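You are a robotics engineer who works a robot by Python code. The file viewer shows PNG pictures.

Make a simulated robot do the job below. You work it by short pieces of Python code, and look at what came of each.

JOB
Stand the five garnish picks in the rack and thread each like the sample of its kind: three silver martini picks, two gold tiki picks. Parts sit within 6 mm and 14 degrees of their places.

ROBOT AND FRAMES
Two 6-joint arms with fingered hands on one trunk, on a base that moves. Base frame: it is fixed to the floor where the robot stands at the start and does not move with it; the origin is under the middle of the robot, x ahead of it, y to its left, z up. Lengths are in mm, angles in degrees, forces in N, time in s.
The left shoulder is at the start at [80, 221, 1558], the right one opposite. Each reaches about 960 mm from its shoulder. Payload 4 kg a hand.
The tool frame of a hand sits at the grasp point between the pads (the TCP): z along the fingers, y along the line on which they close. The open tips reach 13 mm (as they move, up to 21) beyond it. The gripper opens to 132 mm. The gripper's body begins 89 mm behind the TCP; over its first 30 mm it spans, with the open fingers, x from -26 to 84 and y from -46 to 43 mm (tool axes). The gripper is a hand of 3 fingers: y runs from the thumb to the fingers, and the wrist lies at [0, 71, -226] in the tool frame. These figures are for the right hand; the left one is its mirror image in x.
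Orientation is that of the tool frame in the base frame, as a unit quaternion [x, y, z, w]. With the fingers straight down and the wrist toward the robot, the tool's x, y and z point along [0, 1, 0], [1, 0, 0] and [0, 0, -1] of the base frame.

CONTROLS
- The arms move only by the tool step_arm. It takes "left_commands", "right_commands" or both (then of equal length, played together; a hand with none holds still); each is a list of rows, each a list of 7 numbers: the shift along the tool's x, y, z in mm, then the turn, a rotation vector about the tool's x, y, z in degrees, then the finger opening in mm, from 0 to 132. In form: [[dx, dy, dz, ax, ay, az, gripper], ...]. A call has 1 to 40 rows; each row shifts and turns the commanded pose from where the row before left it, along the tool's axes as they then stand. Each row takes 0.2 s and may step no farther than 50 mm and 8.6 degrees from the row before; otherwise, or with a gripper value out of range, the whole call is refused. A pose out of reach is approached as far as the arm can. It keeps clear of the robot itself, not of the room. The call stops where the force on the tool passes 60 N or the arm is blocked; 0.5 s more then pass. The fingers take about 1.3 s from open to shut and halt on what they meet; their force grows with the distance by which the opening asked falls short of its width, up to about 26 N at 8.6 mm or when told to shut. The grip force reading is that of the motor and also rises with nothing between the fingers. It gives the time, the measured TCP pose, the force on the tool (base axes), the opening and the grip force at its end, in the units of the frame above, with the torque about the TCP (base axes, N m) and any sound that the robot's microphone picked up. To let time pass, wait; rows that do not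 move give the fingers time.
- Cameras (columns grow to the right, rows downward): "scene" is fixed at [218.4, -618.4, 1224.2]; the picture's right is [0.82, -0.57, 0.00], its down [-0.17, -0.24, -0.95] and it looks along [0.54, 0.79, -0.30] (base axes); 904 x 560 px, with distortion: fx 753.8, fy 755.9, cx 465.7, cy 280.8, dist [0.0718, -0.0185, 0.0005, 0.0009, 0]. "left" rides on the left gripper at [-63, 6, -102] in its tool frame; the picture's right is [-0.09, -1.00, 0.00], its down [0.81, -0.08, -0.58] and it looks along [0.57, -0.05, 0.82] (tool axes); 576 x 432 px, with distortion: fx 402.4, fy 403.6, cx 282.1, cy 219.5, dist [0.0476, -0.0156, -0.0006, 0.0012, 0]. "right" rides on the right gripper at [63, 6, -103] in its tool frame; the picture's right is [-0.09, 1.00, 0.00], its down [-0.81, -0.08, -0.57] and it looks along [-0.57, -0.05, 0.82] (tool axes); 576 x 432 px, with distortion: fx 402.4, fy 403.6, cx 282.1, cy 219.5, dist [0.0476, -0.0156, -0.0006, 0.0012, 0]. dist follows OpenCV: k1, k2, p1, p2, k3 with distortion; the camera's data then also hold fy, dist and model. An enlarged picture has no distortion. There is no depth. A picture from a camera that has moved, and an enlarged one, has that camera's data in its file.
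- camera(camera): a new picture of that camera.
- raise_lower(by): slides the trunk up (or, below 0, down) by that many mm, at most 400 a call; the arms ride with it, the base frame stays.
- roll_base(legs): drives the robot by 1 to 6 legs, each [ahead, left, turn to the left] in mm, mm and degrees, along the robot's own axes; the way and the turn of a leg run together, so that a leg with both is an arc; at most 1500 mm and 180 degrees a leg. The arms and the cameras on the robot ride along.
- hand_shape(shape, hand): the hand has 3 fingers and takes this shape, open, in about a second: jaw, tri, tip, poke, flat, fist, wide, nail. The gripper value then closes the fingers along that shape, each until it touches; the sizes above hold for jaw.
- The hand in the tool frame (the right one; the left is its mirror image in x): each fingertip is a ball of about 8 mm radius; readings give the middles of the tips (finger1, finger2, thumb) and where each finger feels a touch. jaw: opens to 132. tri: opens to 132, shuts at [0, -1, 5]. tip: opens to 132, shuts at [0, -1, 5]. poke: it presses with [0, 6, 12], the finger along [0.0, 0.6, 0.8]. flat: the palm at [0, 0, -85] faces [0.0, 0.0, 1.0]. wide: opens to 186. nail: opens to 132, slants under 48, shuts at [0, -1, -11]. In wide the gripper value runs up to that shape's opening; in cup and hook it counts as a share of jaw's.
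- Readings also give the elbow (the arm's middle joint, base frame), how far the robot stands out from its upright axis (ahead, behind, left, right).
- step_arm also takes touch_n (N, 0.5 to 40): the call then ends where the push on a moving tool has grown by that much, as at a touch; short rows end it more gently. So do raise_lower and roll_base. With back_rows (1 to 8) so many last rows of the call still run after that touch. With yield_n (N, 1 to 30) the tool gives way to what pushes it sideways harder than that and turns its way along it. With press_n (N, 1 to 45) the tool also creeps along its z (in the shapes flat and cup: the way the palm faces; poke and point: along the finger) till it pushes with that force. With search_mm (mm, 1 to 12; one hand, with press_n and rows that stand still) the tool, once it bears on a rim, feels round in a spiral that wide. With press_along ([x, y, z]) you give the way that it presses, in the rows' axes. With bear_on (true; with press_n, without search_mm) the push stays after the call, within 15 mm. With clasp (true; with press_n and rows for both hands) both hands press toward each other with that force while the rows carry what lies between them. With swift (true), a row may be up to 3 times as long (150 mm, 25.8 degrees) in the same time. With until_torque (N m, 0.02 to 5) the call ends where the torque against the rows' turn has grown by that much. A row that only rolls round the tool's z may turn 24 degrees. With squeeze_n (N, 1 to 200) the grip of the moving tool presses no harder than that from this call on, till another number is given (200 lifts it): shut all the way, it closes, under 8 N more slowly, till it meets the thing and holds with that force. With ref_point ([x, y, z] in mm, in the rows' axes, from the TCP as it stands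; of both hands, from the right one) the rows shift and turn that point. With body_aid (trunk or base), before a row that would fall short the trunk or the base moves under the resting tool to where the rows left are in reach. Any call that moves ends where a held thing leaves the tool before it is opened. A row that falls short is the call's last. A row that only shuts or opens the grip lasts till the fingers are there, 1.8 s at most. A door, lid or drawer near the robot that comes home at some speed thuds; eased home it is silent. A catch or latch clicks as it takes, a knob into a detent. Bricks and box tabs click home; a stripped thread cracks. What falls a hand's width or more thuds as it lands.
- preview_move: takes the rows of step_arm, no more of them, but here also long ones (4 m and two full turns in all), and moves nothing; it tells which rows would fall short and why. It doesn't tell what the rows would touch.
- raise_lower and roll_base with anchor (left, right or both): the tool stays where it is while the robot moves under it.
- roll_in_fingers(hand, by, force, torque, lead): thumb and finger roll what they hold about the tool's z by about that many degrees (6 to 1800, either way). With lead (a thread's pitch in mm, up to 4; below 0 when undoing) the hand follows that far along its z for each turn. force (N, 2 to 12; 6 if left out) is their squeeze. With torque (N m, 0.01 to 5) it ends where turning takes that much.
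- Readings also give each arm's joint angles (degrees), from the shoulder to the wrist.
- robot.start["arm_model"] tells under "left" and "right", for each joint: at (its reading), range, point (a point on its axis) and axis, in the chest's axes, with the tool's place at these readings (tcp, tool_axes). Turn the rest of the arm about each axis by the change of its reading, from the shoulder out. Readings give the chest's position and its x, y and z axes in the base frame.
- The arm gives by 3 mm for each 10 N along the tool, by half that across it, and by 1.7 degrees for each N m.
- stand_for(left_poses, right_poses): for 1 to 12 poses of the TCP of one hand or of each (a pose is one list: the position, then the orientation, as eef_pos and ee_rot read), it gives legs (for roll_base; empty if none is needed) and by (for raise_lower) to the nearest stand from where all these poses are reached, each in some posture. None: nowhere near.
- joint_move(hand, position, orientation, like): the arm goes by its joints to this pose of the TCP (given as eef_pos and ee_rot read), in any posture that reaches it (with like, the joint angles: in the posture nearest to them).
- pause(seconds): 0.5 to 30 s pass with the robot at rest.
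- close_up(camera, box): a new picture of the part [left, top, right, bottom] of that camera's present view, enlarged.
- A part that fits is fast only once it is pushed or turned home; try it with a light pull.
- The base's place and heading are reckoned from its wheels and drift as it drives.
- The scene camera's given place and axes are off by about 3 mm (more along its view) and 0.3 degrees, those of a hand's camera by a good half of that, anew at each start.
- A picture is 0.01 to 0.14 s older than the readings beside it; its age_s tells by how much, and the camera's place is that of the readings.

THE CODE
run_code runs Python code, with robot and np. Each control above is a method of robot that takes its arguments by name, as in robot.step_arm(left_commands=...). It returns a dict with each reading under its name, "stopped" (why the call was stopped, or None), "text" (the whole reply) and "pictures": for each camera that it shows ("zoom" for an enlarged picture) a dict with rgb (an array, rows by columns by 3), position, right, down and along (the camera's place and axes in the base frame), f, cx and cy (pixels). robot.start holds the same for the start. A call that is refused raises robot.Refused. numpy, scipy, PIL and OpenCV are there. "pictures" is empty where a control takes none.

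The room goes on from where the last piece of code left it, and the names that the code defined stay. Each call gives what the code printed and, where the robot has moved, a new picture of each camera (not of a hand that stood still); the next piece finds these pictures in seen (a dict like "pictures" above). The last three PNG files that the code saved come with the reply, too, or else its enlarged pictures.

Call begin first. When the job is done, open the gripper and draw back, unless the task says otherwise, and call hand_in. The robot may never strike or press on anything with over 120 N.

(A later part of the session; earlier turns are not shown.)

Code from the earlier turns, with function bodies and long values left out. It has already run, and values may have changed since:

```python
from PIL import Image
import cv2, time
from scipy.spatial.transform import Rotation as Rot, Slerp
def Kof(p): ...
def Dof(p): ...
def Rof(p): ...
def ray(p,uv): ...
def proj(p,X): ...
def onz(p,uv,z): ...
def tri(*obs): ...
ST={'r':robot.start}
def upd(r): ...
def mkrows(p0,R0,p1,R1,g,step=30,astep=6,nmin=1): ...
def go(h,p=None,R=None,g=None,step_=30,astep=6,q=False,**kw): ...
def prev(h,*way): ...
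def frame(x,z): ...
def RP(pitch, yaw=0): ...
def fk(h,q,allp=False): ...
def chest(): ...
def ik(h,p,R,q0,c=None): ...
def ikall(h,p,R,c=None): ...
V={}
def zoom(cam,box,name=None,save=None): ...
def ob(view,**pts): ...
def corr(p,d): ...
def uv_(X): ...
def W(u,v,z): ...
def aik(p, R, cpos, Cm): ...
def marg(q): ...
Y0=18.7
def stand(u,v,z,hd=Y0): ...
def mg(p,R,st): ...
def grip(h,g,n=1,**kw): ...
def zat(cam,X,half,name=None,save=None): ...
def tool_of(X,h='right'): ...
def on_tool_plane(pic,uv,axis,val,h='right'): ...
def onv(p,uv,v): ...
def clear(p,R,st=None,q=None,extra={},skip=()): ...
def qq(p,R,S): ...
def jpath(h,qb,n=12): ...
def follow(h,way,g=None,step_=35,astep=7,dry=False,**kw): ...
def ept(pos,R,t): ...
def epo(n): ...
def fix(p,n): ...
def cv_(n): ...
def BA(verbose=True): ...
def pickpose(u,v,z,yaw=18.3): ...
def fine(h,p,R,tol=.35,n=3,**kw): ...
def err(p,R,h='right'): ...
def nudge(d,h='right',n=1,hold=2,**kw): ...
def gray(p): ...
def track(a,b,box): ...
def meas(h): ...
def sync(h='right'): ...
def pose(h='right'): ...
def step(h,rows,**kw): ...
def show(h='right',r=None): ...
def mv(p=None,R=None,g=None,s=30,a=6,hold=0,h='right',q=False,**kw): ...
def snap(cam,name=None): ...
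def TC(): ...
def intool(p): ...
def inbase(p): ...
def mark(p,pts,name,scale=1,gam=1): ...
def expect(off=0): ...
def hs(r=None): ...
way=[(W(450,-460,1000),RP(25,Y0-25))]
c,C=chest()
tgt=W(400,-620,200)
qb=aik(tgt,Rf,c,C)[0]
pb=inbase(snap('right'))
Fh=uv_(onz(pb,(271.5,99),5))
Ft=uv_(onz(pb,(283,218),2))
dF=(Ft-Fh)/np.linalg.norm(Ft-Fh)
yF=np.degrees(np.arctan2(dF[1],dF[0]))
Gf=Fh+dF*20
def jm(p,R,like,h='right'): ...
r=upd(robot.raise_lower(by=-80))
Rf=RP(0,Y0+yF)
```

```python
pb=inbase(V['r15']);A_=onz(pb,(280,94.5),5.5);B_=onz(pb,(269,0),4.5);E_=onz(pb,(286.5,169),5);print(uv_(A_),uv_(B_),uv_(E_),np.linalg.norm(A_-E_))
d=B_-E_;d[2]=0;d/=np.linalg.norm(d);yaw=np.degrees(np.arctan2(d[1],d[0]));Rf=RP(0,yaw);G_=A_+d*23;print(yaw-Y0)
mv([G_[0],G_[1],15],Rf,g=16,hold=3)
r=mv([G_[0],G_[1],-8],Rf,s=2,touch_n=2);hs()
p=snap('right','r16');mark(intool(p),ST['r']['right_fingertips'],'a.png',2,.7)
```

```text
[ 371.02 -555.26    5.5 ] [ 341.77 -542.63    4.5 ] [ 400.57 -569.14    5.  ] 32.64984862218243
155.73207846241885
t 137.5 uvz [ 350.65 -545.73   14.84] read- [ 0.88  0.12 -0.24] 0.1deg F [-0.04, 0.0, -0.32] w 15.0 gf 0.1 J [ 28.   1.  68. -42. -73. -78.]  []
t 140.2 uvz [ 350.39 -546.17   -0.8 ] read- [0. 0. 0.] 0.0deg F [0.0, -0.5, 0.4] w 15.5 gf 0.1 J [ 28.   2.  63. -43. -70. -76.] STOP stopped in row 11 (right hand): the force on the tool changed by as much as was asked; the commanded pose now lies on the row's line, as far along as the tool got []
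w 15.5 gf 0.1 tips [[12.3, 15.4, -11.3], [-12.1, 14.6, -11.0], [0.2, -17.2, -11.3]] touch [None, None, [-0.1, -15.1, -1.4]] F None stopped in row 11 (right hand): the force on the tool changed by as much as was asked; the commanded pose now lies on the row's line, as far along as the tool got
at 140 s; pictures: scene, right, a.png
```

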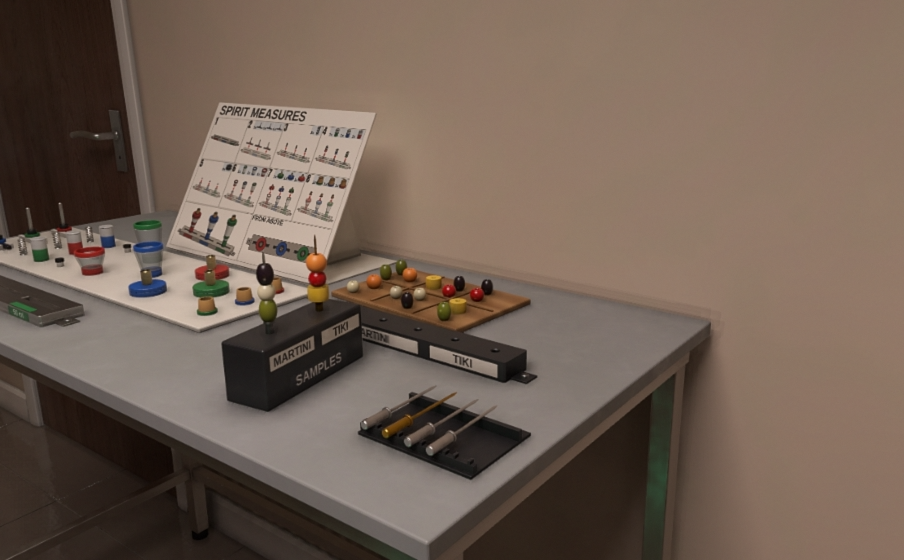

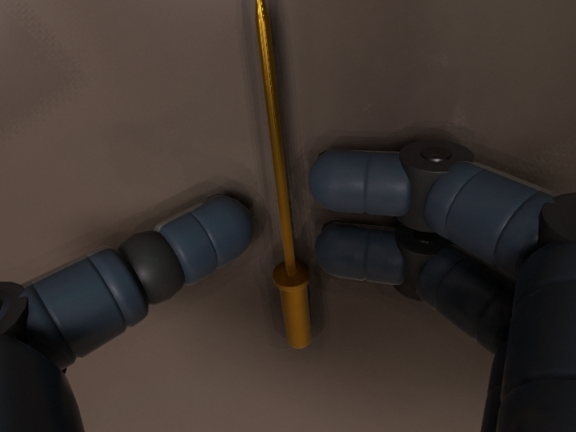

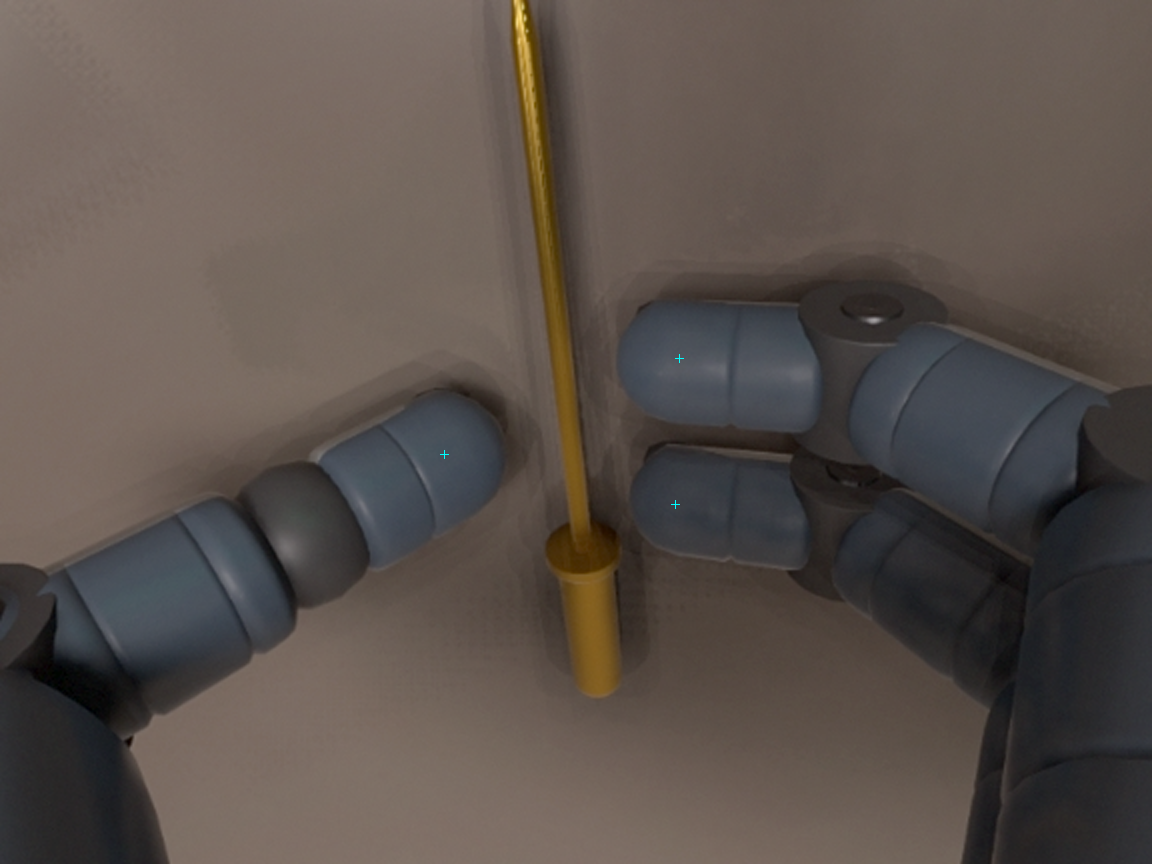

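```python
r=step('right',[[0,0,0,0,0,0,16]]*3,press_n=3);hs()
r=step('right',[[0,0,0,0,0,0,0]]*6,press_n=3,squeeze_n=5);hs();show()
ims=[snap('right')['rgb']]
r=mv(pose()[0]+[0,0,14],s=7,hold=1);hs();ims.append(snap('right')['rgb'])
for i in range(2):
    r=step('right',[[0,0,0,0,0,0,0]]*10);hs();ims.append(snap('right')['rgb'])
def grid(ims,name,gam=.7,n=2):
    ims=list(ims)+[ims[0]*0]*(-len(ims)%n)
    Image.fromarray(np.clip((np.vstack([np.hstack(ims[i:i+n]) for i in range(0,len(ims),n)])/255.)**gam*255,0,255).astype('uint8')).save(name)
grid(ims,'a.png')
```

```text
w 16.7 gf 0.1 tips [[12.3, 15.4, -11.3], [-12.1, 14.6, -11.0], [0.2, -17.2, -11.3]] touch [None, None, [0.6, -15.7, -2.1]] F [0.18, -0.2, 1.48] 
w 0.0 gf 4.9 tips [[11.5, 5.7, -10.8], [-12.4, 6.1, -11.0], [-0.6, -8.6, -13.1]] touch [[11.1, -1.1, -6.5], [-11.9, 0.0, -7.9], [0.6, -3.4, -7.6]] F [0.08, 0.31, 2.38] 
t 143.2 uvz [ 348.91 -544.93   -2.3 ] read- [0. 0. 0.] 0.0deg F [0.08, 0.31, 2.38] w 0.0 gf 4.9 J [ 28.   2.  63. -43. -70. -75.]  []
t 145.0 uvz [ 349.22 -545.12   11.33] read- [ 1.8  -1.06 -2.13] 0.1deg F [-0.4, -0.4, -0.1] w 0.0 gf 5.2 J [ 28.   1.  67. -42. -72. -77.]  []
w 0.0 gf 5.2 tips [[12.3, 4.1, -10.7], [-11.9, 3.2, -11.1], [-0.4, -6.0, -13.8]] touch [[6.8, -1.2, -6.1], None, [1.3, -1.8, -7.7]] F None 
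w 0.0 gf 5.1 tips [[12.3, 4.1, -10.7], [-11.9, 3.2, -11.1], [-0.4, -6.0, -13.8]] touch [[6.7, -0.4, -6.8], None, [1.3, -2.2, -7.1]] F [0.26, -0.11, 0.01] 
w 0.0 gf 4.4 tips [[12.3, 4.1, -10.7], [-11.9, 3.2, -11.1], [-0.4, -6.0, -13.8]] touch [[7.1, -1.1, -7.0], None, [0.8, -1.6, -7.1]] F [0.32, 0.06, -0.07]
at 149 s; pictures: scene, right, a.png
```

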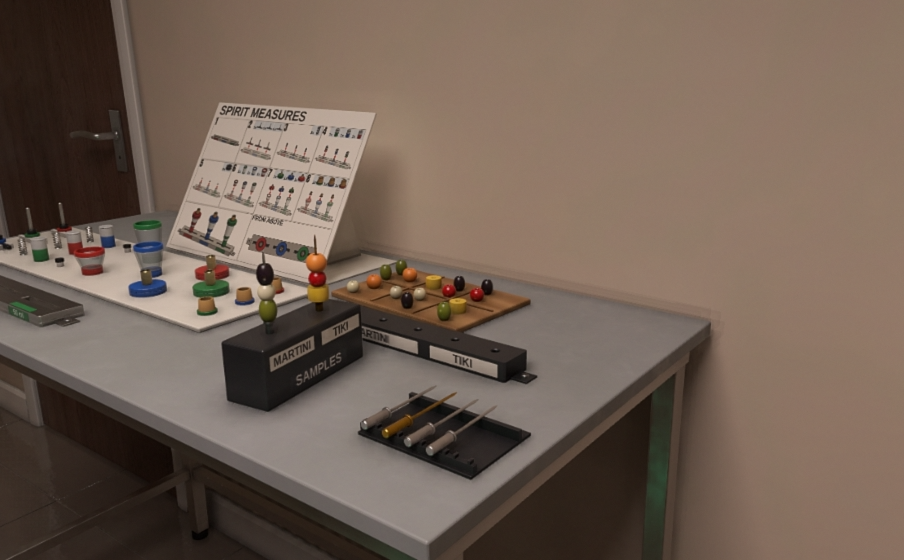

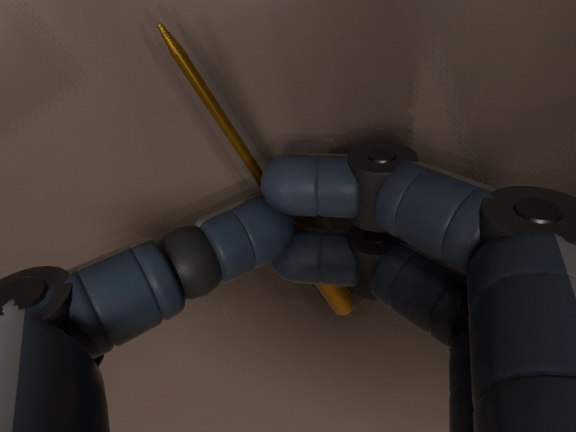

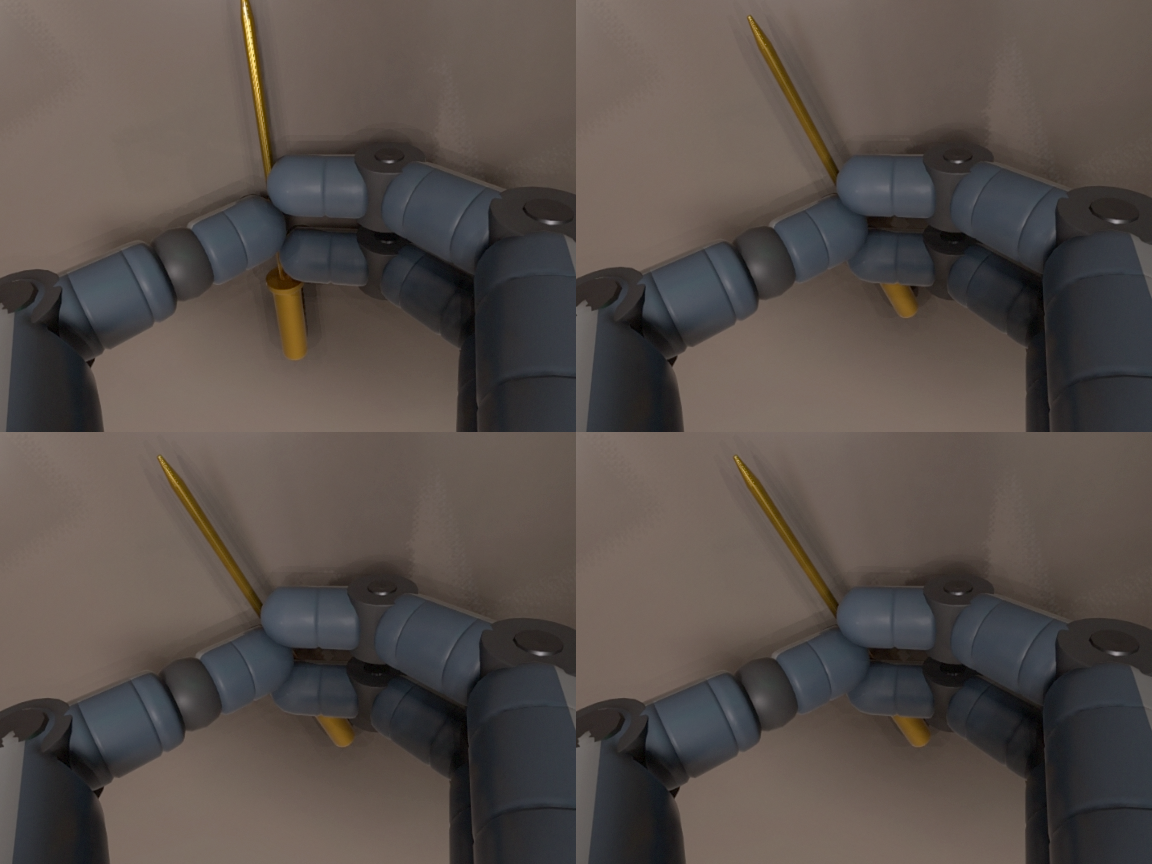

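```python
mv(pose()[0]-[0,0,10],s=3,hold=1)
r=step('right',[[0,0,0,0,0,0,g] for g in (4,8,12,18,26,30,30,30)])
mv(pose()[0]+[0,0,35],s=12,hold=6)
p=snap('right','r17')
```

```text
t 150.4 uvz [ 349.34 -545.35    1.32] read- [ 0.66 -1.32 -0.02] 0.1deg F [-0.6, -0.6, 4.4] w 0.0 gf 5.1 J [ 28.   2.  64. -43. -70. -76.]  []
t 156.4 uvz [ 349.46 -545.41   36.35] read- [ 0.65 -0.35  0.15] 0.1deg F [-0.03, -0.19, 0.37] w 29.4 gf 0.0 J [ 28.  -1.  74. -42. -76. -81.]  []
at 156 s; pictures: scene, right
```

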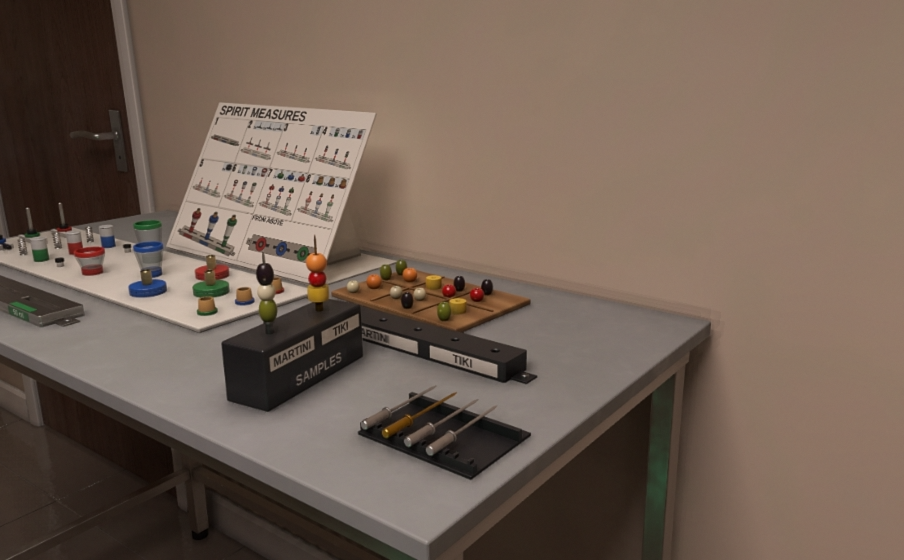

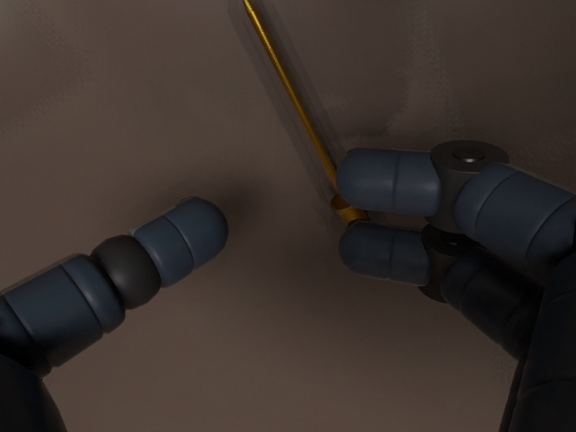

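```python
pb=inbase(V['r17']);A_=onz(pb,(344,203),5.5);B_=onz(pb,(246,0),4.5);d=B_-A_;d[2]=0;d/=np.linalg.norm(d);yaw=np.degrees(np.arctan2(d[1],d[0]));print(uv_(A_),yaw-Y0)
G_=A_-d*17;Rf=RP(0,yaw);mv([G_[0],G_[1],45],Rf,hold=2)
def goldline(p,z):
    hsv=cv2.cvtColor(p['rgb'],cv2.COLOR_RGB2HSV);m=((hsv[...,0]>10)&(hsv[...,0]<32)&(hsv[...,1]>150)&(hsv[...,2]>45)).astype('uint8')
    m=cv2.morphologyEx(m,cv2.MORPH_CLOSE,np.ones((5,5),'uint8'));n,lab,st,_=cv2.connectedComponentsWithStats(m);k=1+st[1:,4].argmax();ys,xs=np.nonzero(lab==k)
    return np.c_[xs,ys]
p=snap('right','r18');px=goldline(p,5);pb=inbase(p);X=np.array([onz(pb,q,5) for q in px[::2]]);c0=X.mean(0);d=np.linalg.svd(X-c0,full_matrices=False)[2][0];d*=np.sign(d@pose()[1][:,0]);s=(X-c0)@d
print(uv_(c0+d*s.min()),np.degrees(np.arctan2(d[1],d[0]))-Y0,s.max()-s.min())
```

```text
[ 379.4  -534.79    5.5 ] -182.9522206041747
t 157.8 uvz [ 396.86 -535.99   44.6 ] read- [ 0.72 -0.5  -0.6 ] 0.2deg F [0.5, 0.59, -0.41] w 29.4 gf 0.0 J [ 24.   1.  74. -42. -66. -95.]  []
[ 413.69 -534.68    5.  ] -182.44619987811217 64.29223399485447
at 158 s; pictures: scene, right
```

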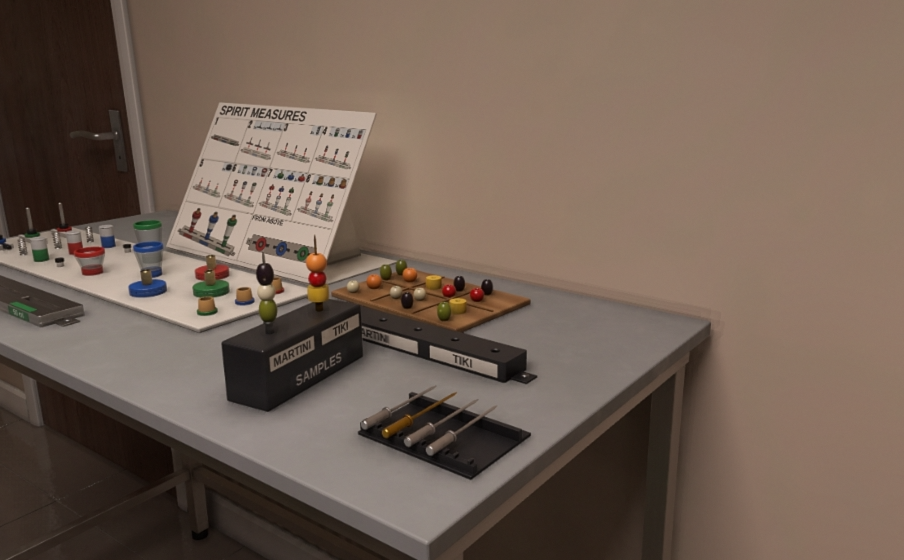

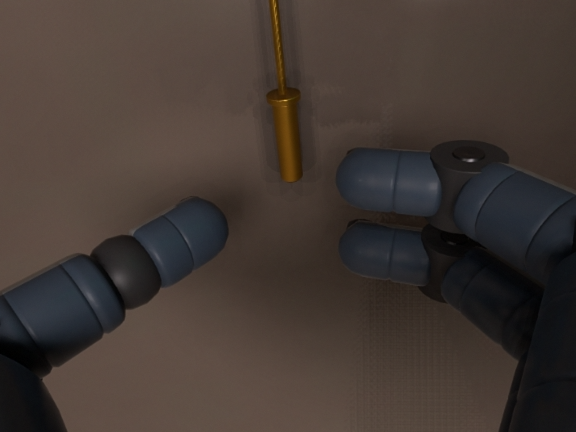

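```python
E_=c0+d*(s.min()+2.5);yaw=np.degrees(np.arctan2(d[1],d[0]));Rf=RP(0,yaw);G_=E_+d*15.5
mv([G_[0],G_[1],10],Rf,g=22,hold=3)
r=mv([G_[0],G_[1],-8],Rf,s=2,touch_n=2);hs();ims=[snap('right')['rgb']]
r=step('right',[[0,0,0,0,0,0,22]]*3,press_n=3)
r=step('right',[[0,0,0,0,0,0,0]]*6,press_n=3,squeeze_n=5);hs();show()
ims.append(snap('right')['rgb'])
r=mv(pose()[0]+[0,0,14],s=7,hold=1);hs();ims.append(snap('right')['rgb'])
for i in range(2):
    r=step('right',[[0,0,0,0,0,0,0]]*15);hs()
ims.append(snap('right')['rgb']);grid(ims,'a.png')
```

```text
t 158.9 uvz [ 395.78 -533.98   10.12] read- [ 0.42 -0.36  0.68] 0.4deg F [0.17, -0.09, -0.74] w 21.7 gf 0.1 J [ 24.   3.  65. -44. -60. -90.]  []
t 161.1 uvz [ 396.14 -534.84   -1.4 ] read- [0. 0. 0.] 0.0deg F [-0.8, 0.3, 1.1] w 22.3 gf 0.2 J [ 24.   4.  61. -45. -58. -88.] STOP stopped in row 8 (right hand): the force on the tool changed by as much as was asked; the commanded pose now lies on the row's line, as far along as the tool got []
w 22.3 gf 0.2 tips [[11.8, 18.7, -10.7], [-12.6, 19.4, -10.7], [-0.5, -19.8, -12.6]] touch [None, None, [3.0, -18.8, -2.6]] F None stopped in row 8 (right hand): the force on the tool changed by as much as was asked; the commanded pose now lies on the row's line, as far along as the tool got
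w 4.5 gf 5.5 tips [[12.5, 8.8, -11.2], [-12.6, 9.0, -11.7], [-0.6, -11.2, -13.1]] touch [[12.1, 3.0, -10.1], [-11.1, 3.1, -8.3], [0.3, -5.3, -6.9]] F [0.44, -0.59, 2.6] 
t 164.5 uvz [ 396.48 -535.06   -2.9 ] read- [0. 0. 0.] 0.0deg F [0.44, -0.59, 2.6] w 4.5 gf 5.5 J [ 24.   4.  61. -45. -58. -88.]  []
t 165.7 uvz [ 397.47 -532.76    8.3 ] read- [0. 0. 0.] 0.0deg F [-0.2, 0.0, -0.9] w 0.0 gf 5.0 J [ 24.   3.  64. -44. -60. -90.] STOP stopped in row 3 (right hand): the held thing left the tool; the commanded pose is now the measured one []
w 0.0 gf 5.0 tips [[12.6, 6.3, -11.2], [-11.9, 5.2, -10.4], [-1.1, -6.7, -11.9]] touch None F None stopped in row 3 (right hand): the held thing left the tool; the commanded pose is now the measured one
w 0.0 gf 4.9 tips [[11.6, 3.4, -11.2], [-12.5, 4.6, -12.1], [0.3, -6.9, -12.7]] touch None F [-0.01, -0.01, -0.19] 
w 0.0 gf 4.8 tips [[11.6, 3.4, -11.2], [-12.5, 4.6, -12.1], [0.3, -6.9, -12.7]] touch None F [-0.03, -0.22, -0.12]
at 172 s; pictures: scene, right, a.png
```

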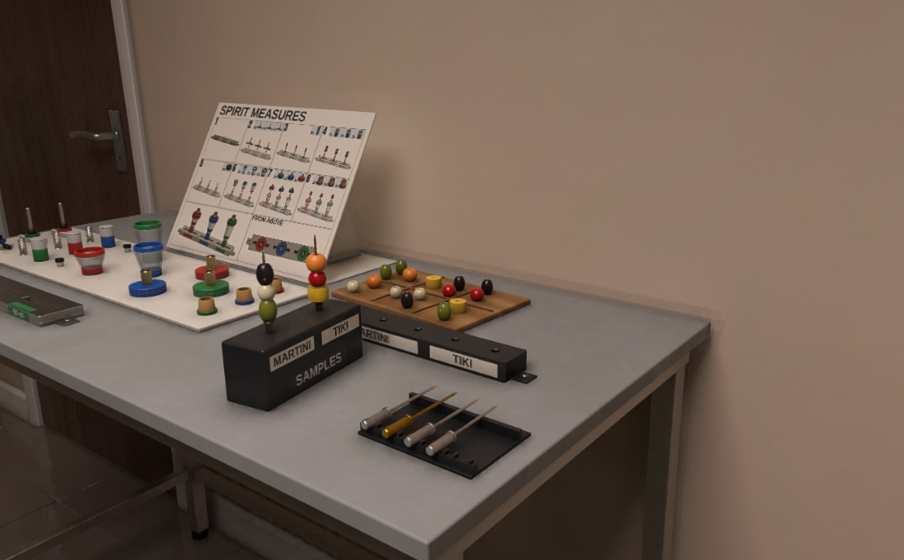

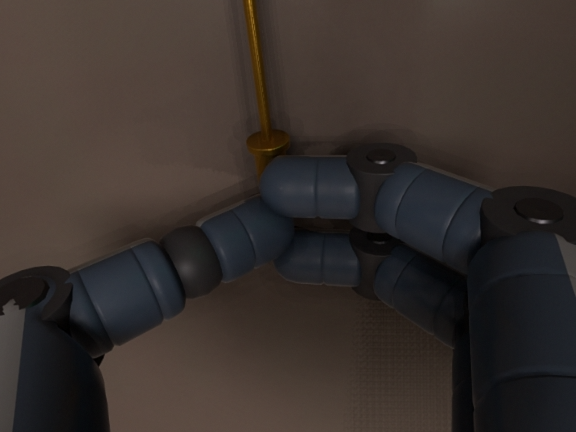

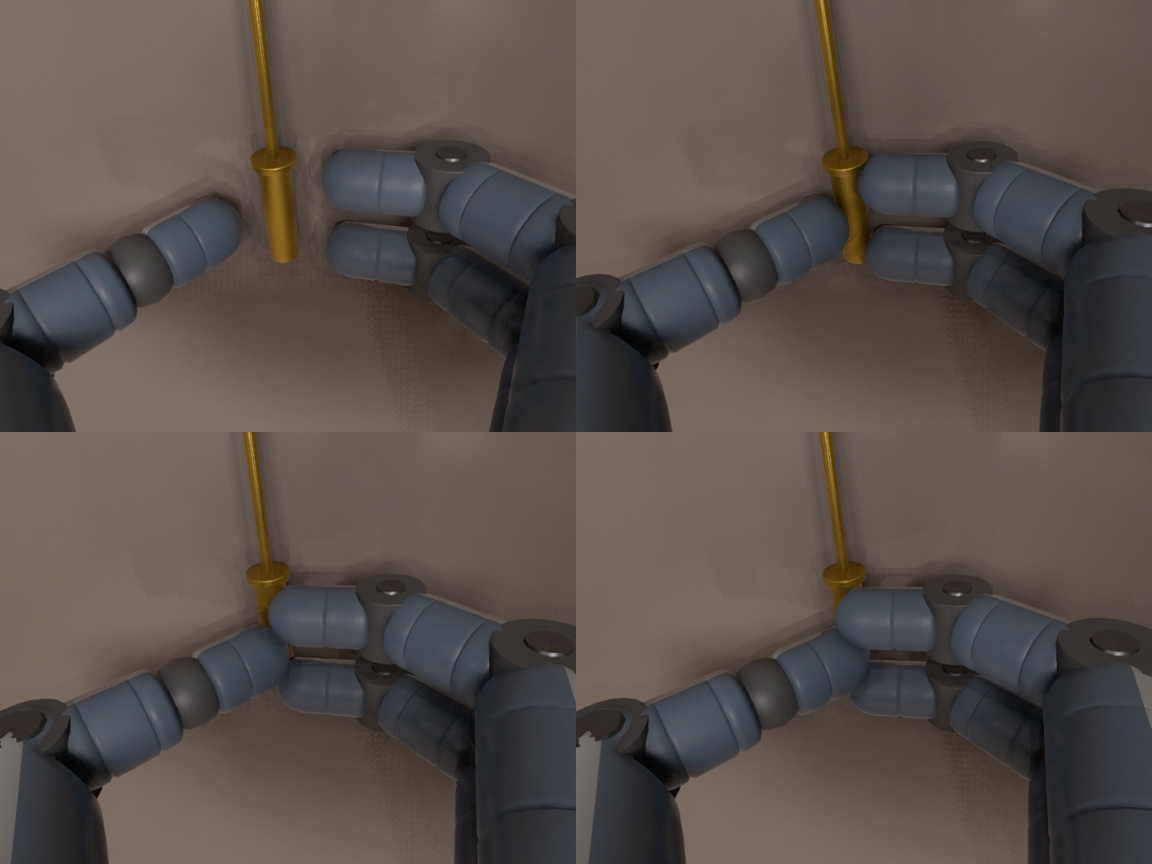

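```python
def findfloor(h=45):
    for it in range(2):
        p=snap('right');px=goldline(p,5);pb=inbase(p);X=np.array([onz(pb,q,5.5) for q in px[::3]]);c0=X.mean(0);d=np.linalg.svd(X-c0,full_matrices=False)[2][0];d*=np.sign(d@pose()[1][:,0]);s=(X-c0)@d
        E=c0+d*(s.min()+2.5);yaw=np.degrees(np.arctan2(d[1],d[0]));G=E+d*15;G[2]=h
        if np.linalg.norm(G-pose()[0])<3: break
        mv(G,RP(0,yaw),hold=1,q=True)
    print('found',uv_(E),round(yaw-Y0,1));return E,d,yaw
def back(g=30,h=45):
    step('right',[[0,0,0,0,0,0,g]]*3,squeeze_n=200);P,R=pose();mv([P[0],P[1],h],RP(0,np.degrees(np.arctan2(R[1,0],R[0,0]))),s=15,hold=2,q=True)
def rollx(R,a): return R@Rot.from_euler('x',a,degrees=True).as_matrix()
def trial(at=15.5,sq=2,roll=0,press=3,g0=20,tipz=-8,pitch=0,lift=8,wait=3,gshut=0):
    E,d,yaw=findfloor();R=rollx(RP(pitch,yaw),roll);G=E+d*at-R@[0,-.5,tipz];G[2]=22+tipz
    mv(G,R,g=g0,hold=3,q=True);G[2]-=20;mv(G,R,s=2,touch_n=2,q=True)
    step('right',[[0,0,0,0,0,0,g0]]*3,press_n=press);hs()
    step('right',[[0,0,0,0,0,0,gshut]]*6,press_n=press,squeeze_n=sq);hs();ims=[snap('right')['rgb']]
    t0=ST['r']['clock'];r=mv(pose()[0]+[0,0,lift+2],s=5,hold=1,q=True);hs();ims.append(snap('right')['rgb'])
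    for i in range(wait):
        if r['stopped']: break
        r=step('right',[[0,0,0,0,0,0,gshut]]*10);print(round(r['clock']-t0,1),end=' ');hs()
    ims.append(snap('right')['rgb']);return ims,not r['stopped']
back();ims,ok=trial(sq=1.5,roll=3,press=4);grid(ims,'a.png')
```

```text
found [ 411.19 -535.9     5.5 ] -181.9
t 178.2 uvz [ 395.37 -537.11   -2.4 ] read- [0. 0. 0.] 0.0deg F [-0.1, -0.5, 1.3] w 21.5 gf 0.1 J [ 23.   4.  61. -49. -58. -85.] STOP stopped in row 10 (right hand): the force on the tool changed by as much as was asked; the commanded pose now lies on the row's line, as far along as the tool got []
w 21.0 gf 0.0 tips [[11.5, 17.9, -11.1], [-11.6, 17.5, -11.5], [0.0, -19.2, -12.2]] touch [[12.0, 17.4, -3.2], [-11.9, 18.0, -3.1], None] F [-0.61, -0.05, 2.81] 
w 7.3 gf 1.8 tips [[12.0, 10.3, -11.5], [-12.5, 10.1, -12.1], [0.1, -11.9, -13.4]] touch [[12.1, 6.7, -7.2], [-10.8, 7.5, -6.9], [0.2, -7.8, -6.6]] F [-0.34, 0.85, 3.05] 
t 181.9 uvz [ 395.36 -537.43    4.9 ] read- [0. 0. 0.] 0.0deg F [-1.1, 0.7, 2.3] w 0.0 gf 1.6 J [ 23.   3.  63. -48. -59. -86.] STOP stopped in row 3 (right hand): the held thing left the tool; the commanded pose is now the measured one []
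w 0.0 gf 1.6 tips [[12.2, 6.9, -9.8], [-11.7, 7.3, -9.3], [-0.2, -9.1, -11.3]] touch [[11.9, 0.3, -3.1], [-10.4, 1.2, -2.6], [4.2, -6.5, -1.7]] F None stopped in row 3 (right hand): the held thing left the tool; the commanded pose is now the measured one
at 182 s; pictures: scene, right, a.png
```

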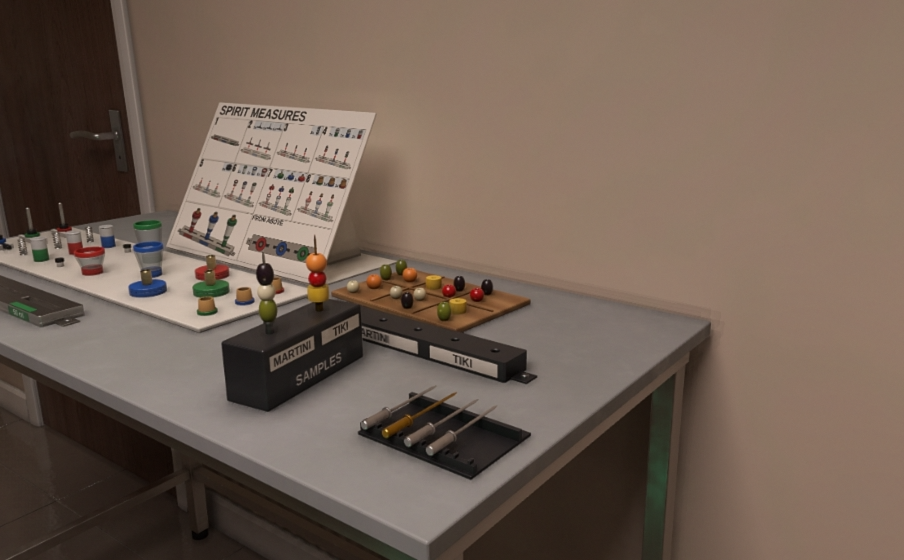

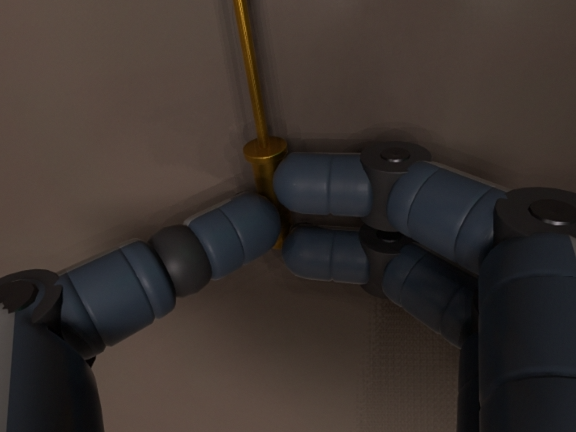

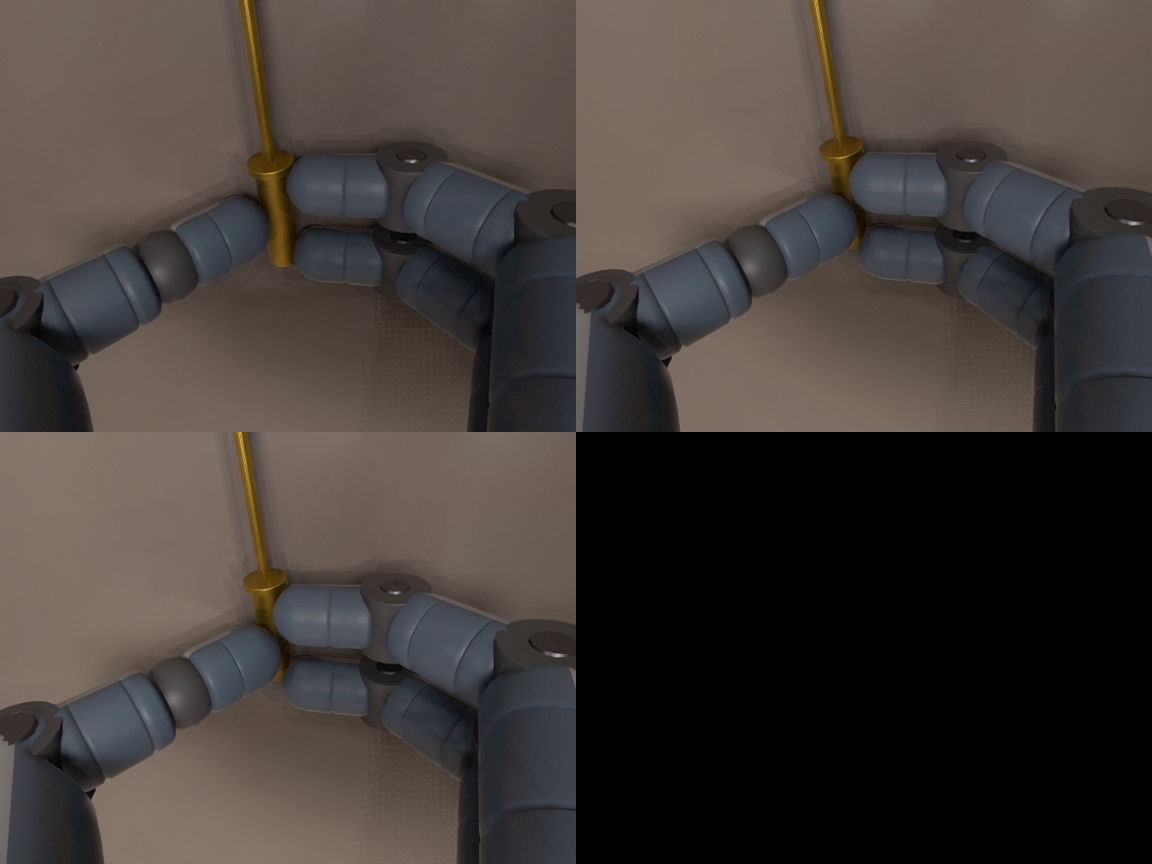

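```python
back();P,R=pose()
Q=P+R@[0,90,0];mv([Q[0],Q[1],10],rollx(R,6),q=True);mv([Q[0],Q[1],-10],s=2,touch_n=2,q=True)
for pr_ in (4,8):
    step('right',[[0,0,0,0,0,0,30]]*4,press_n=pr_);hs()
    r=step('right',[[1.5,0,0,0,0,0,30]]*6+[[0,0,0,0,0,0,30]]*2,press_n=pr_);print('after drag',R.T@r['right_wrist_force'],R.T@np.array(r['right_mean force']));hs()
    for k in range(2):
        r=step('right',[[0,0,0,0,0,0,30]]*6);print('  later',R.T@np.array(r['right_mean force']))
mv([Q[0],Q[1],45],R,q=True);mv(P,R,q=True)
ims,ok=trial(at=18,sq=8,roll=0,press=14);grid(ims,'a.png')
```

```text
t 188.2 uvz [ 398.94 -447.     -0.6 ] read- [0. 0. 0.] 0.0deg F [0.4, 0.9, 1.5] w 30.5 gf 0.1 J [  7.   1.  64. -50. -70. -73.] STOP stopped in row 8 (right hand): the force on the tool changed by as much as was asked; the commanded pose now lies on the row's line, as far along as the tool got []
w 30.0 gf 0.0 tips [[11.3, 23.1, -11.3], [-12.4, 22.4, -11.6], [0.4, -24.1, -11.6]] touch [[11.8, 22.2, -2.7], [-11.4, 23.7, -2.8], None] F [0.92, 0.55, 2.4] 
after drag [-1.96  0.97 -4.1 ] [-2.47  0.56 -4.4 ]
w 30.5 gf 0.0 tips [[11.3, 23.1, -11.3], [-12.4, 22.4, -11.6], [0.4, -24.1, -11.6]] touch [[11.6, 23.4, -2.8], [-10.4, 23.8, -3.0], None] F [2.2, 1.25, 4.4] 
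  later [-2.09  0.33 -3.53]
  later [-2.08  0.35 -3.49]
w 30.2 gf 0.2 tips [[11.3, 23.1, -11.3], [-12.4, 22.4, -11.6], [0.4, -24.1, -11.6]] touch [[12.4, 23.0, -2.3], [-10.4, 22.8, -3.8], None] F [0.37, 2.07, 6.31] 
after drag [-4.22  0.5  -7.3 ] [-4.38  0.14 -7.54]
w 30.1 gf 0.1 tips [[11.6, 22.4, -11.0], [-12.4, 22.4, -11.6], [0.4, -24.1, -11.6]] touch [[11.2, 23.2, -2.6], [-10.6, 22.9, -2.2], None] F [4.16, 1.4, 7.54] 
  later [-4.12 -0.51 -6.88]
  later [-3.47 -1.69 -6.97]
found [ 409.64 -538.63    5.5 ] -180.7
t 205.8 uvz [ 392.1  -538.96   -1.6 ] read- [0. 0. 0.] 0.0deg F [0.5, 1.1, 0.6] w 19.8 gf 0.1 J [ 25.   3.  62. -45. -57. -90.] STOP stopped in row 10 (right hand): the force on the tool changed by as much as was asked; the commanded pose now lies on the row's line, as far along as the tool got []
w 21.5 gf 0.0 tips [[11.6, 18.0, -11.3], [-11.6, 17.6, -10.5], [0.5, -18.1, -13.2]] touch [[12.6, 18.1, -3.0], [-9.1, 15.3, -3.2], [1.6, -15.9, -2.5]] F [-2.07, -1.64, 10.29] 
w 7.8 gf 4.9 tips [[11.8, 6.5, -11.6], [-12.2, 8.3, -10.3], [0.1, -13.6, -13.4]] touch [[13.9, 1.7, -9.7], [-11.5, 3.3, -7.0], [2.0, -9.9, -5.2]] F [-0.63, -6.7, 12.95] 
w 4.6 gf 6.2 tips [[11.7, 6.8, -10.7], [-11.9, 7.0, -10.9], [-0.3, -12.4, -14.2]] touch [[14.3, 1.5, -4.3], [-15.1, 1.3, -4.2], [0.2, -5.7, -8.9]] F None 
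3.4 w 3.0 gf 8.0 tips [[11.7, 6.8, -10.7], [-12.4, 5.5, -11.3], [0.4, -12.6, -13.1]] touch [[15.0, 1.7, -4.5], [-14.1, 0.1, -3.7], [1.8, -8.0, -5.6]] F [-0.16, 0.09, 1.47] 
5.5 w 3.0 gf 8.0 tips [[11.7, 6.8, -10.7], [-12.4, 5.5, -11.3], [0.4, -12.6, -13.1]] touch [[15.5, 1.2, -3.7], [-14.2, 0.1, -3.6], [2.2, -8.4, -5.9]] F [0.14, 0.13, 2.23] 
7.6 w 3.0 gf 7.7 tips [[11.7, 6.8, -10.7], [-12.4, 5.5, -11.3], [0.4, -12.6, -13.1]] touch [[14.8, 1.4, -4.1], [-14.5, 0.1, -3.8], [1.6, -7.5, -6.4]] F [0.19, 0.12, 2.44]
at 216 s; pictures: scene, right, a.png
```

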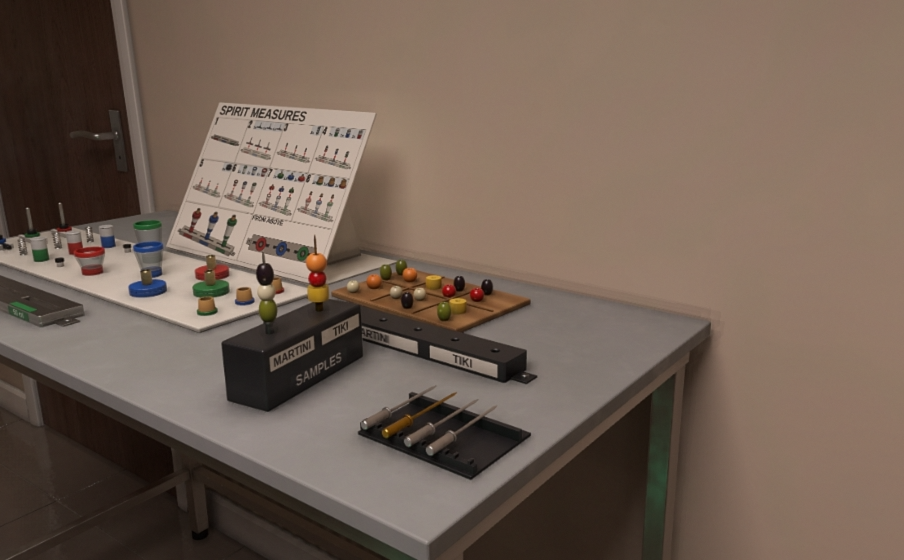

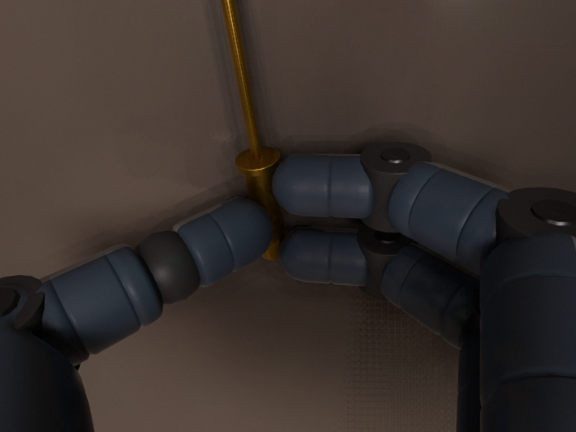

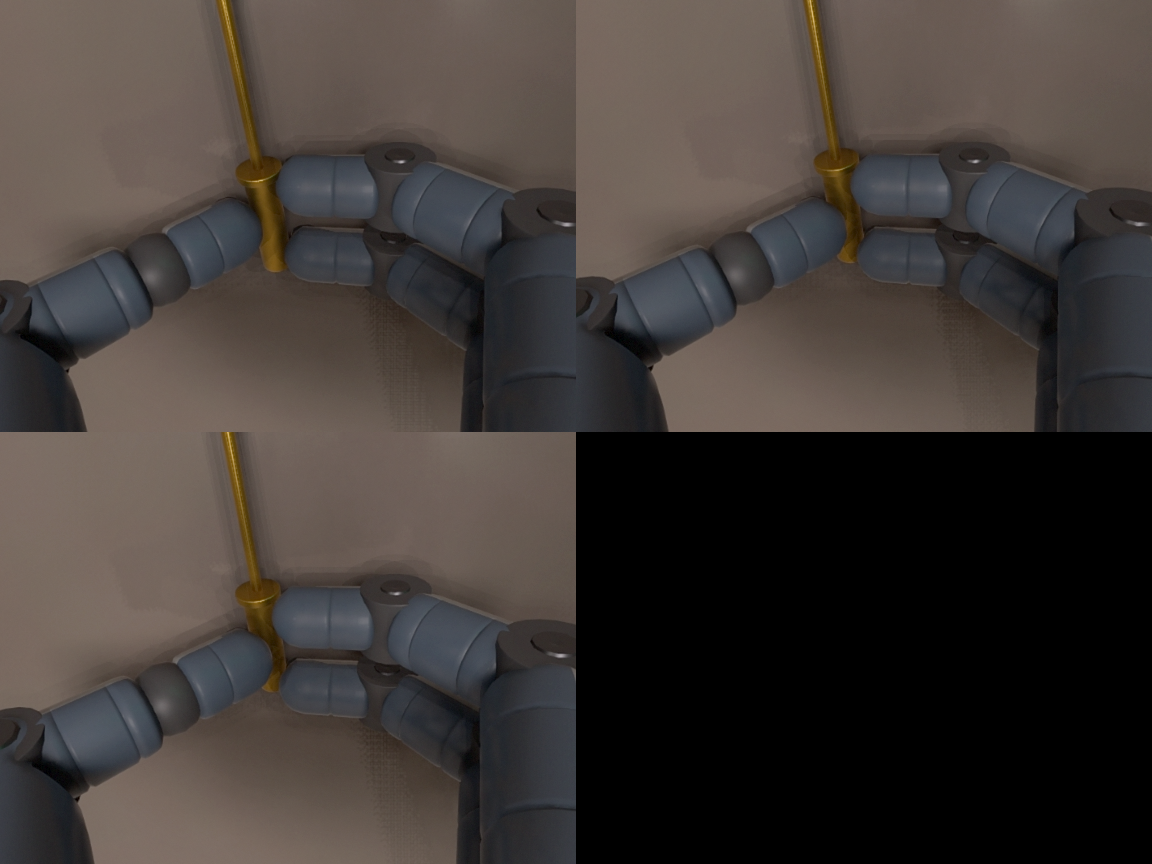

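```python
show();t0=ST['r']['clock']
r=mv(pose()[0]+[0,0,10],s=5);hs();ims=[snap('right')['rgb']]
for i in range(3):
    if r['stopped']: break
    r=step('right',[[0,0,0,0,0,0,0]]*5);print(round(r['clock']-t0,1),end=' ');hs();ims.append(snap('right')['rgb'])
grid(ims,'a.png')
```

```text
t 215.9 uvz [ 391.85 -538.77   -0.3 ] read- [-0.88  0.83  2.4 ] 0.0deg F [0.19, 0.12, 2.44] w 3.0 gf 7.7 J [ 25.   3.  63. -45. -57. -91.]  []
t 216.9 uvz [ 392.02 -538.59    9.97] read- [0.97 1.02 1.53] 0.0deg F [0.0, 0.4, -0.8] w 0.0 gf 8.2 J [ 25.   2.  66. -44. -59. -92.]  []
w 0.0 gf 8.2 tips [[12.2, 5.5, -11.1], [-12.2, 2.1, -13.0], [-0.1, -11.5, -12.5]] touch [[7.5, 0.4, -4.4], None, [4.6, -8.1, -2.4]] F None 
2.1 w 0.0 gf 8.0 tips [[12.2, 5.5, -11.1], [-12.2, 2.1, -13.0], [-0.1, -11.5, -12.5]] touch [[6.8, 0.3, -4.1], None, [5.5, -8.4, -3.2]] F [-0.29, 0.15, -0.23] 
3.2 w 0.0 gf 8.1 tips [[12.2, 5.5, -11.1], [-12.2, 2.1, -13.0], [-0.1, -11.5, -12.5]] touch [[6.8, 0.2, -4.2], None, [4.7, -8.0, -3.0]] F [0.09, 0.03, -0.09] 
4.3 w 0.0 gf 8.1 tips [[11.9, 7.3, -10.6], [-12.2, 2.1, -13.0], [-0.3, -10.2, -12.6]] touch [[7.3, 1.2, -3.4], None, [6.2, -7.2, -2.8]] F [-0.06, 0.02, -0.19]
at 220 s; pictures: scene, right, a.png
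```

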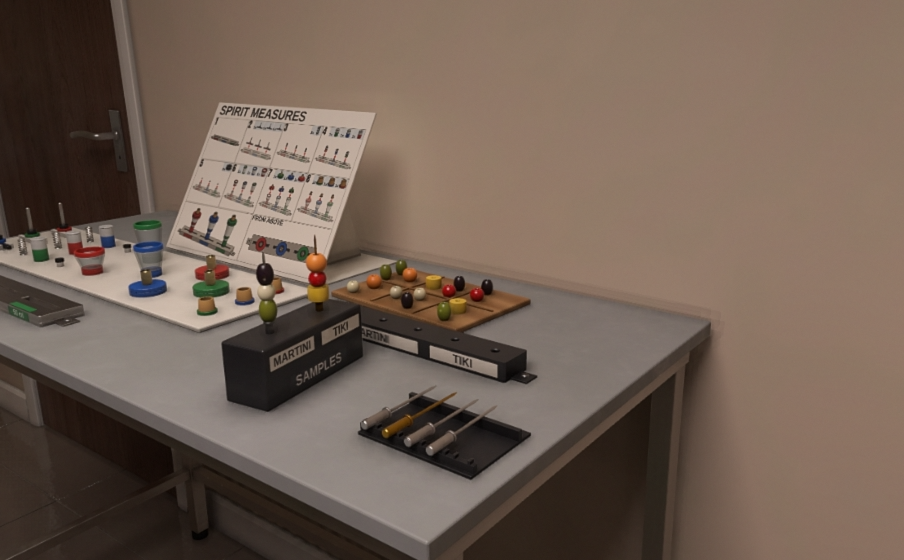

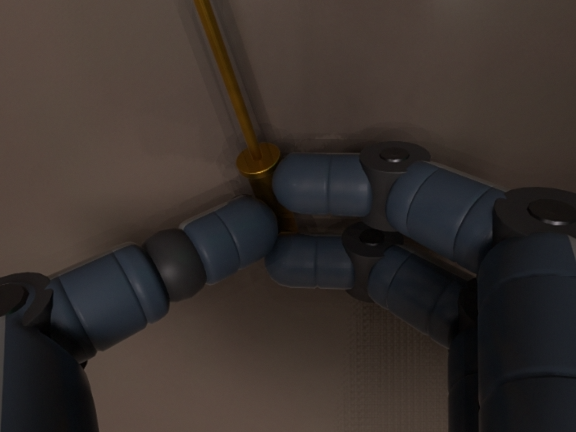

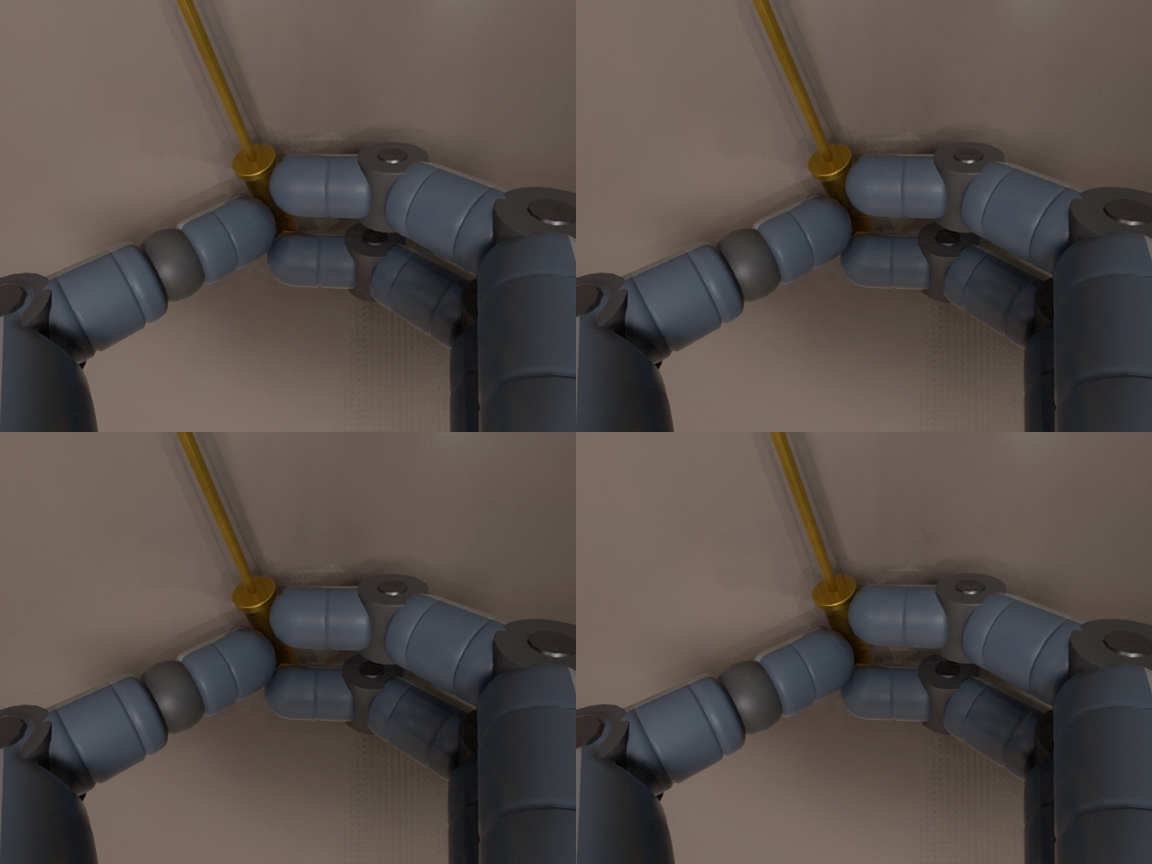

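```python
mv(pose()[0]-[0,0,9],s=3,hold=1)
r=step('right',[[0,0,0,0,0,0,g] for g in (8,14,22,26)]);back()
ims,ok=trial(at=16.5,sq=18,roll=0,press=5,lift=12,wait=4);grid(ims,'a.png');show()
```

```text
t 221.6 uvz [ 392.01 -538.48    1.24] read- [-0.06  0.63  1.56] 0.1deg F [0.1, 0.5, 0.9] w 0.0 gf 7.9 J [ 25.   3.  64. -44. -57. -91.]  []
found [ 405.77 -533.21    5.5 ] -175.2
t 230.9 uvz [ 388.55 -534.81   -2.9 ] read- [0. 0. 0.] 0.0deg F [-0.6, -0.1, 1.4] w 20.2 gf 0.1 J [ 25.   2.  64. -45. -54. -95.] STOP stopped in row 11 (right hand): the force on the tool changed by as much as was asked; the commanded pose now lies on the row's line, as far along as the tool got []
w 19.6 gf 0.1 tips [[12.6, 18.5, -10.4], [-12.0, 17.5, -10.8], [-0.2, -19.3, -11.5]] touch [None, None, [-0.7, -18.1, -0.9]] F [-0.11, -0.17, 3.62] 
w 4.2 gf 17.2 tips [[12.1, 8.7, -10.9], [-12.0, 9.3, -10.9], [0.3, -9.1, -13.8]] touch [[13.8, 2.7, -7.6], [-12.8, 3.4, -7.4], [0.0, -4.0, -11.1]] F [-0.51, -0.12, 5.22] 
w 3.5 gf 18.2 tips [[12.1, 8.7, -10.9], [-12.0, 9.3, -10.9], [0.3, -9.1, -13.8]] touch [[15.7, 3.4, -5.9], [-13.9, 2.6, -6.0], [0.8, -4.2, -10.9]] F None 
3.3 w 3.1 gf 17.7 tips [[12.1, 8.7, -10.9], [-12.0, 9.3, -10.9], [0.0, -9.7, -12.9]] touch [[14.9, 2.9, -4.6], [-15.3, 3.3, -4.4], [0.4, -3.8, -10.5]] F [-0.01, 0.06, -0.19] 
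5.4 w 2.5 gf 18.1 tips [[11.4, 7.8, -11.5], [-11.8, 8.1, -10.8], [-0.8, -11.1, -11.1]] touch [[14.8, 2.8, -4.8], [-16.5, 3.1, -4.9], [0.0, -5.6, -7.9]] F [-0.24, -0.24, -0.18] 
7.5 w 3.3 gf 18.2 tips [[11.4, 7.8, -11.5], [-12.4, 8.0, -12.8], [0.0, -9.2, -12.9]] touch [[15.4, 2.2, -5.2], [-16.2, 2.8, -5.3], [0.3, -4.8, -9.2]] F [0.13, -0.06, -0.25] 
9.6 w 3.3 gf 18.0 tips [[11.4, 7.8, -11.5], [-12.4, 8.0, -12.8], [0.0, -9.2, -12.9]] touch [[14.6, 2.8, -5.3], [-15.8, 2.8, -5.5], [0.5, -5.5, -9.1]] F [0.04, -0.15, -0.15] 
t 243.9 uvz [ 390.21 -533.96   10.94] read- [-0.33 -0.98 -0.94] 0.2deg F [0.04, -0.15, -0.15] w 3.3 gf 18.0 J [ 25.   1.  68. -44. -55. -97.]  []
at 244 s; pictures: scene, right, a.png
```

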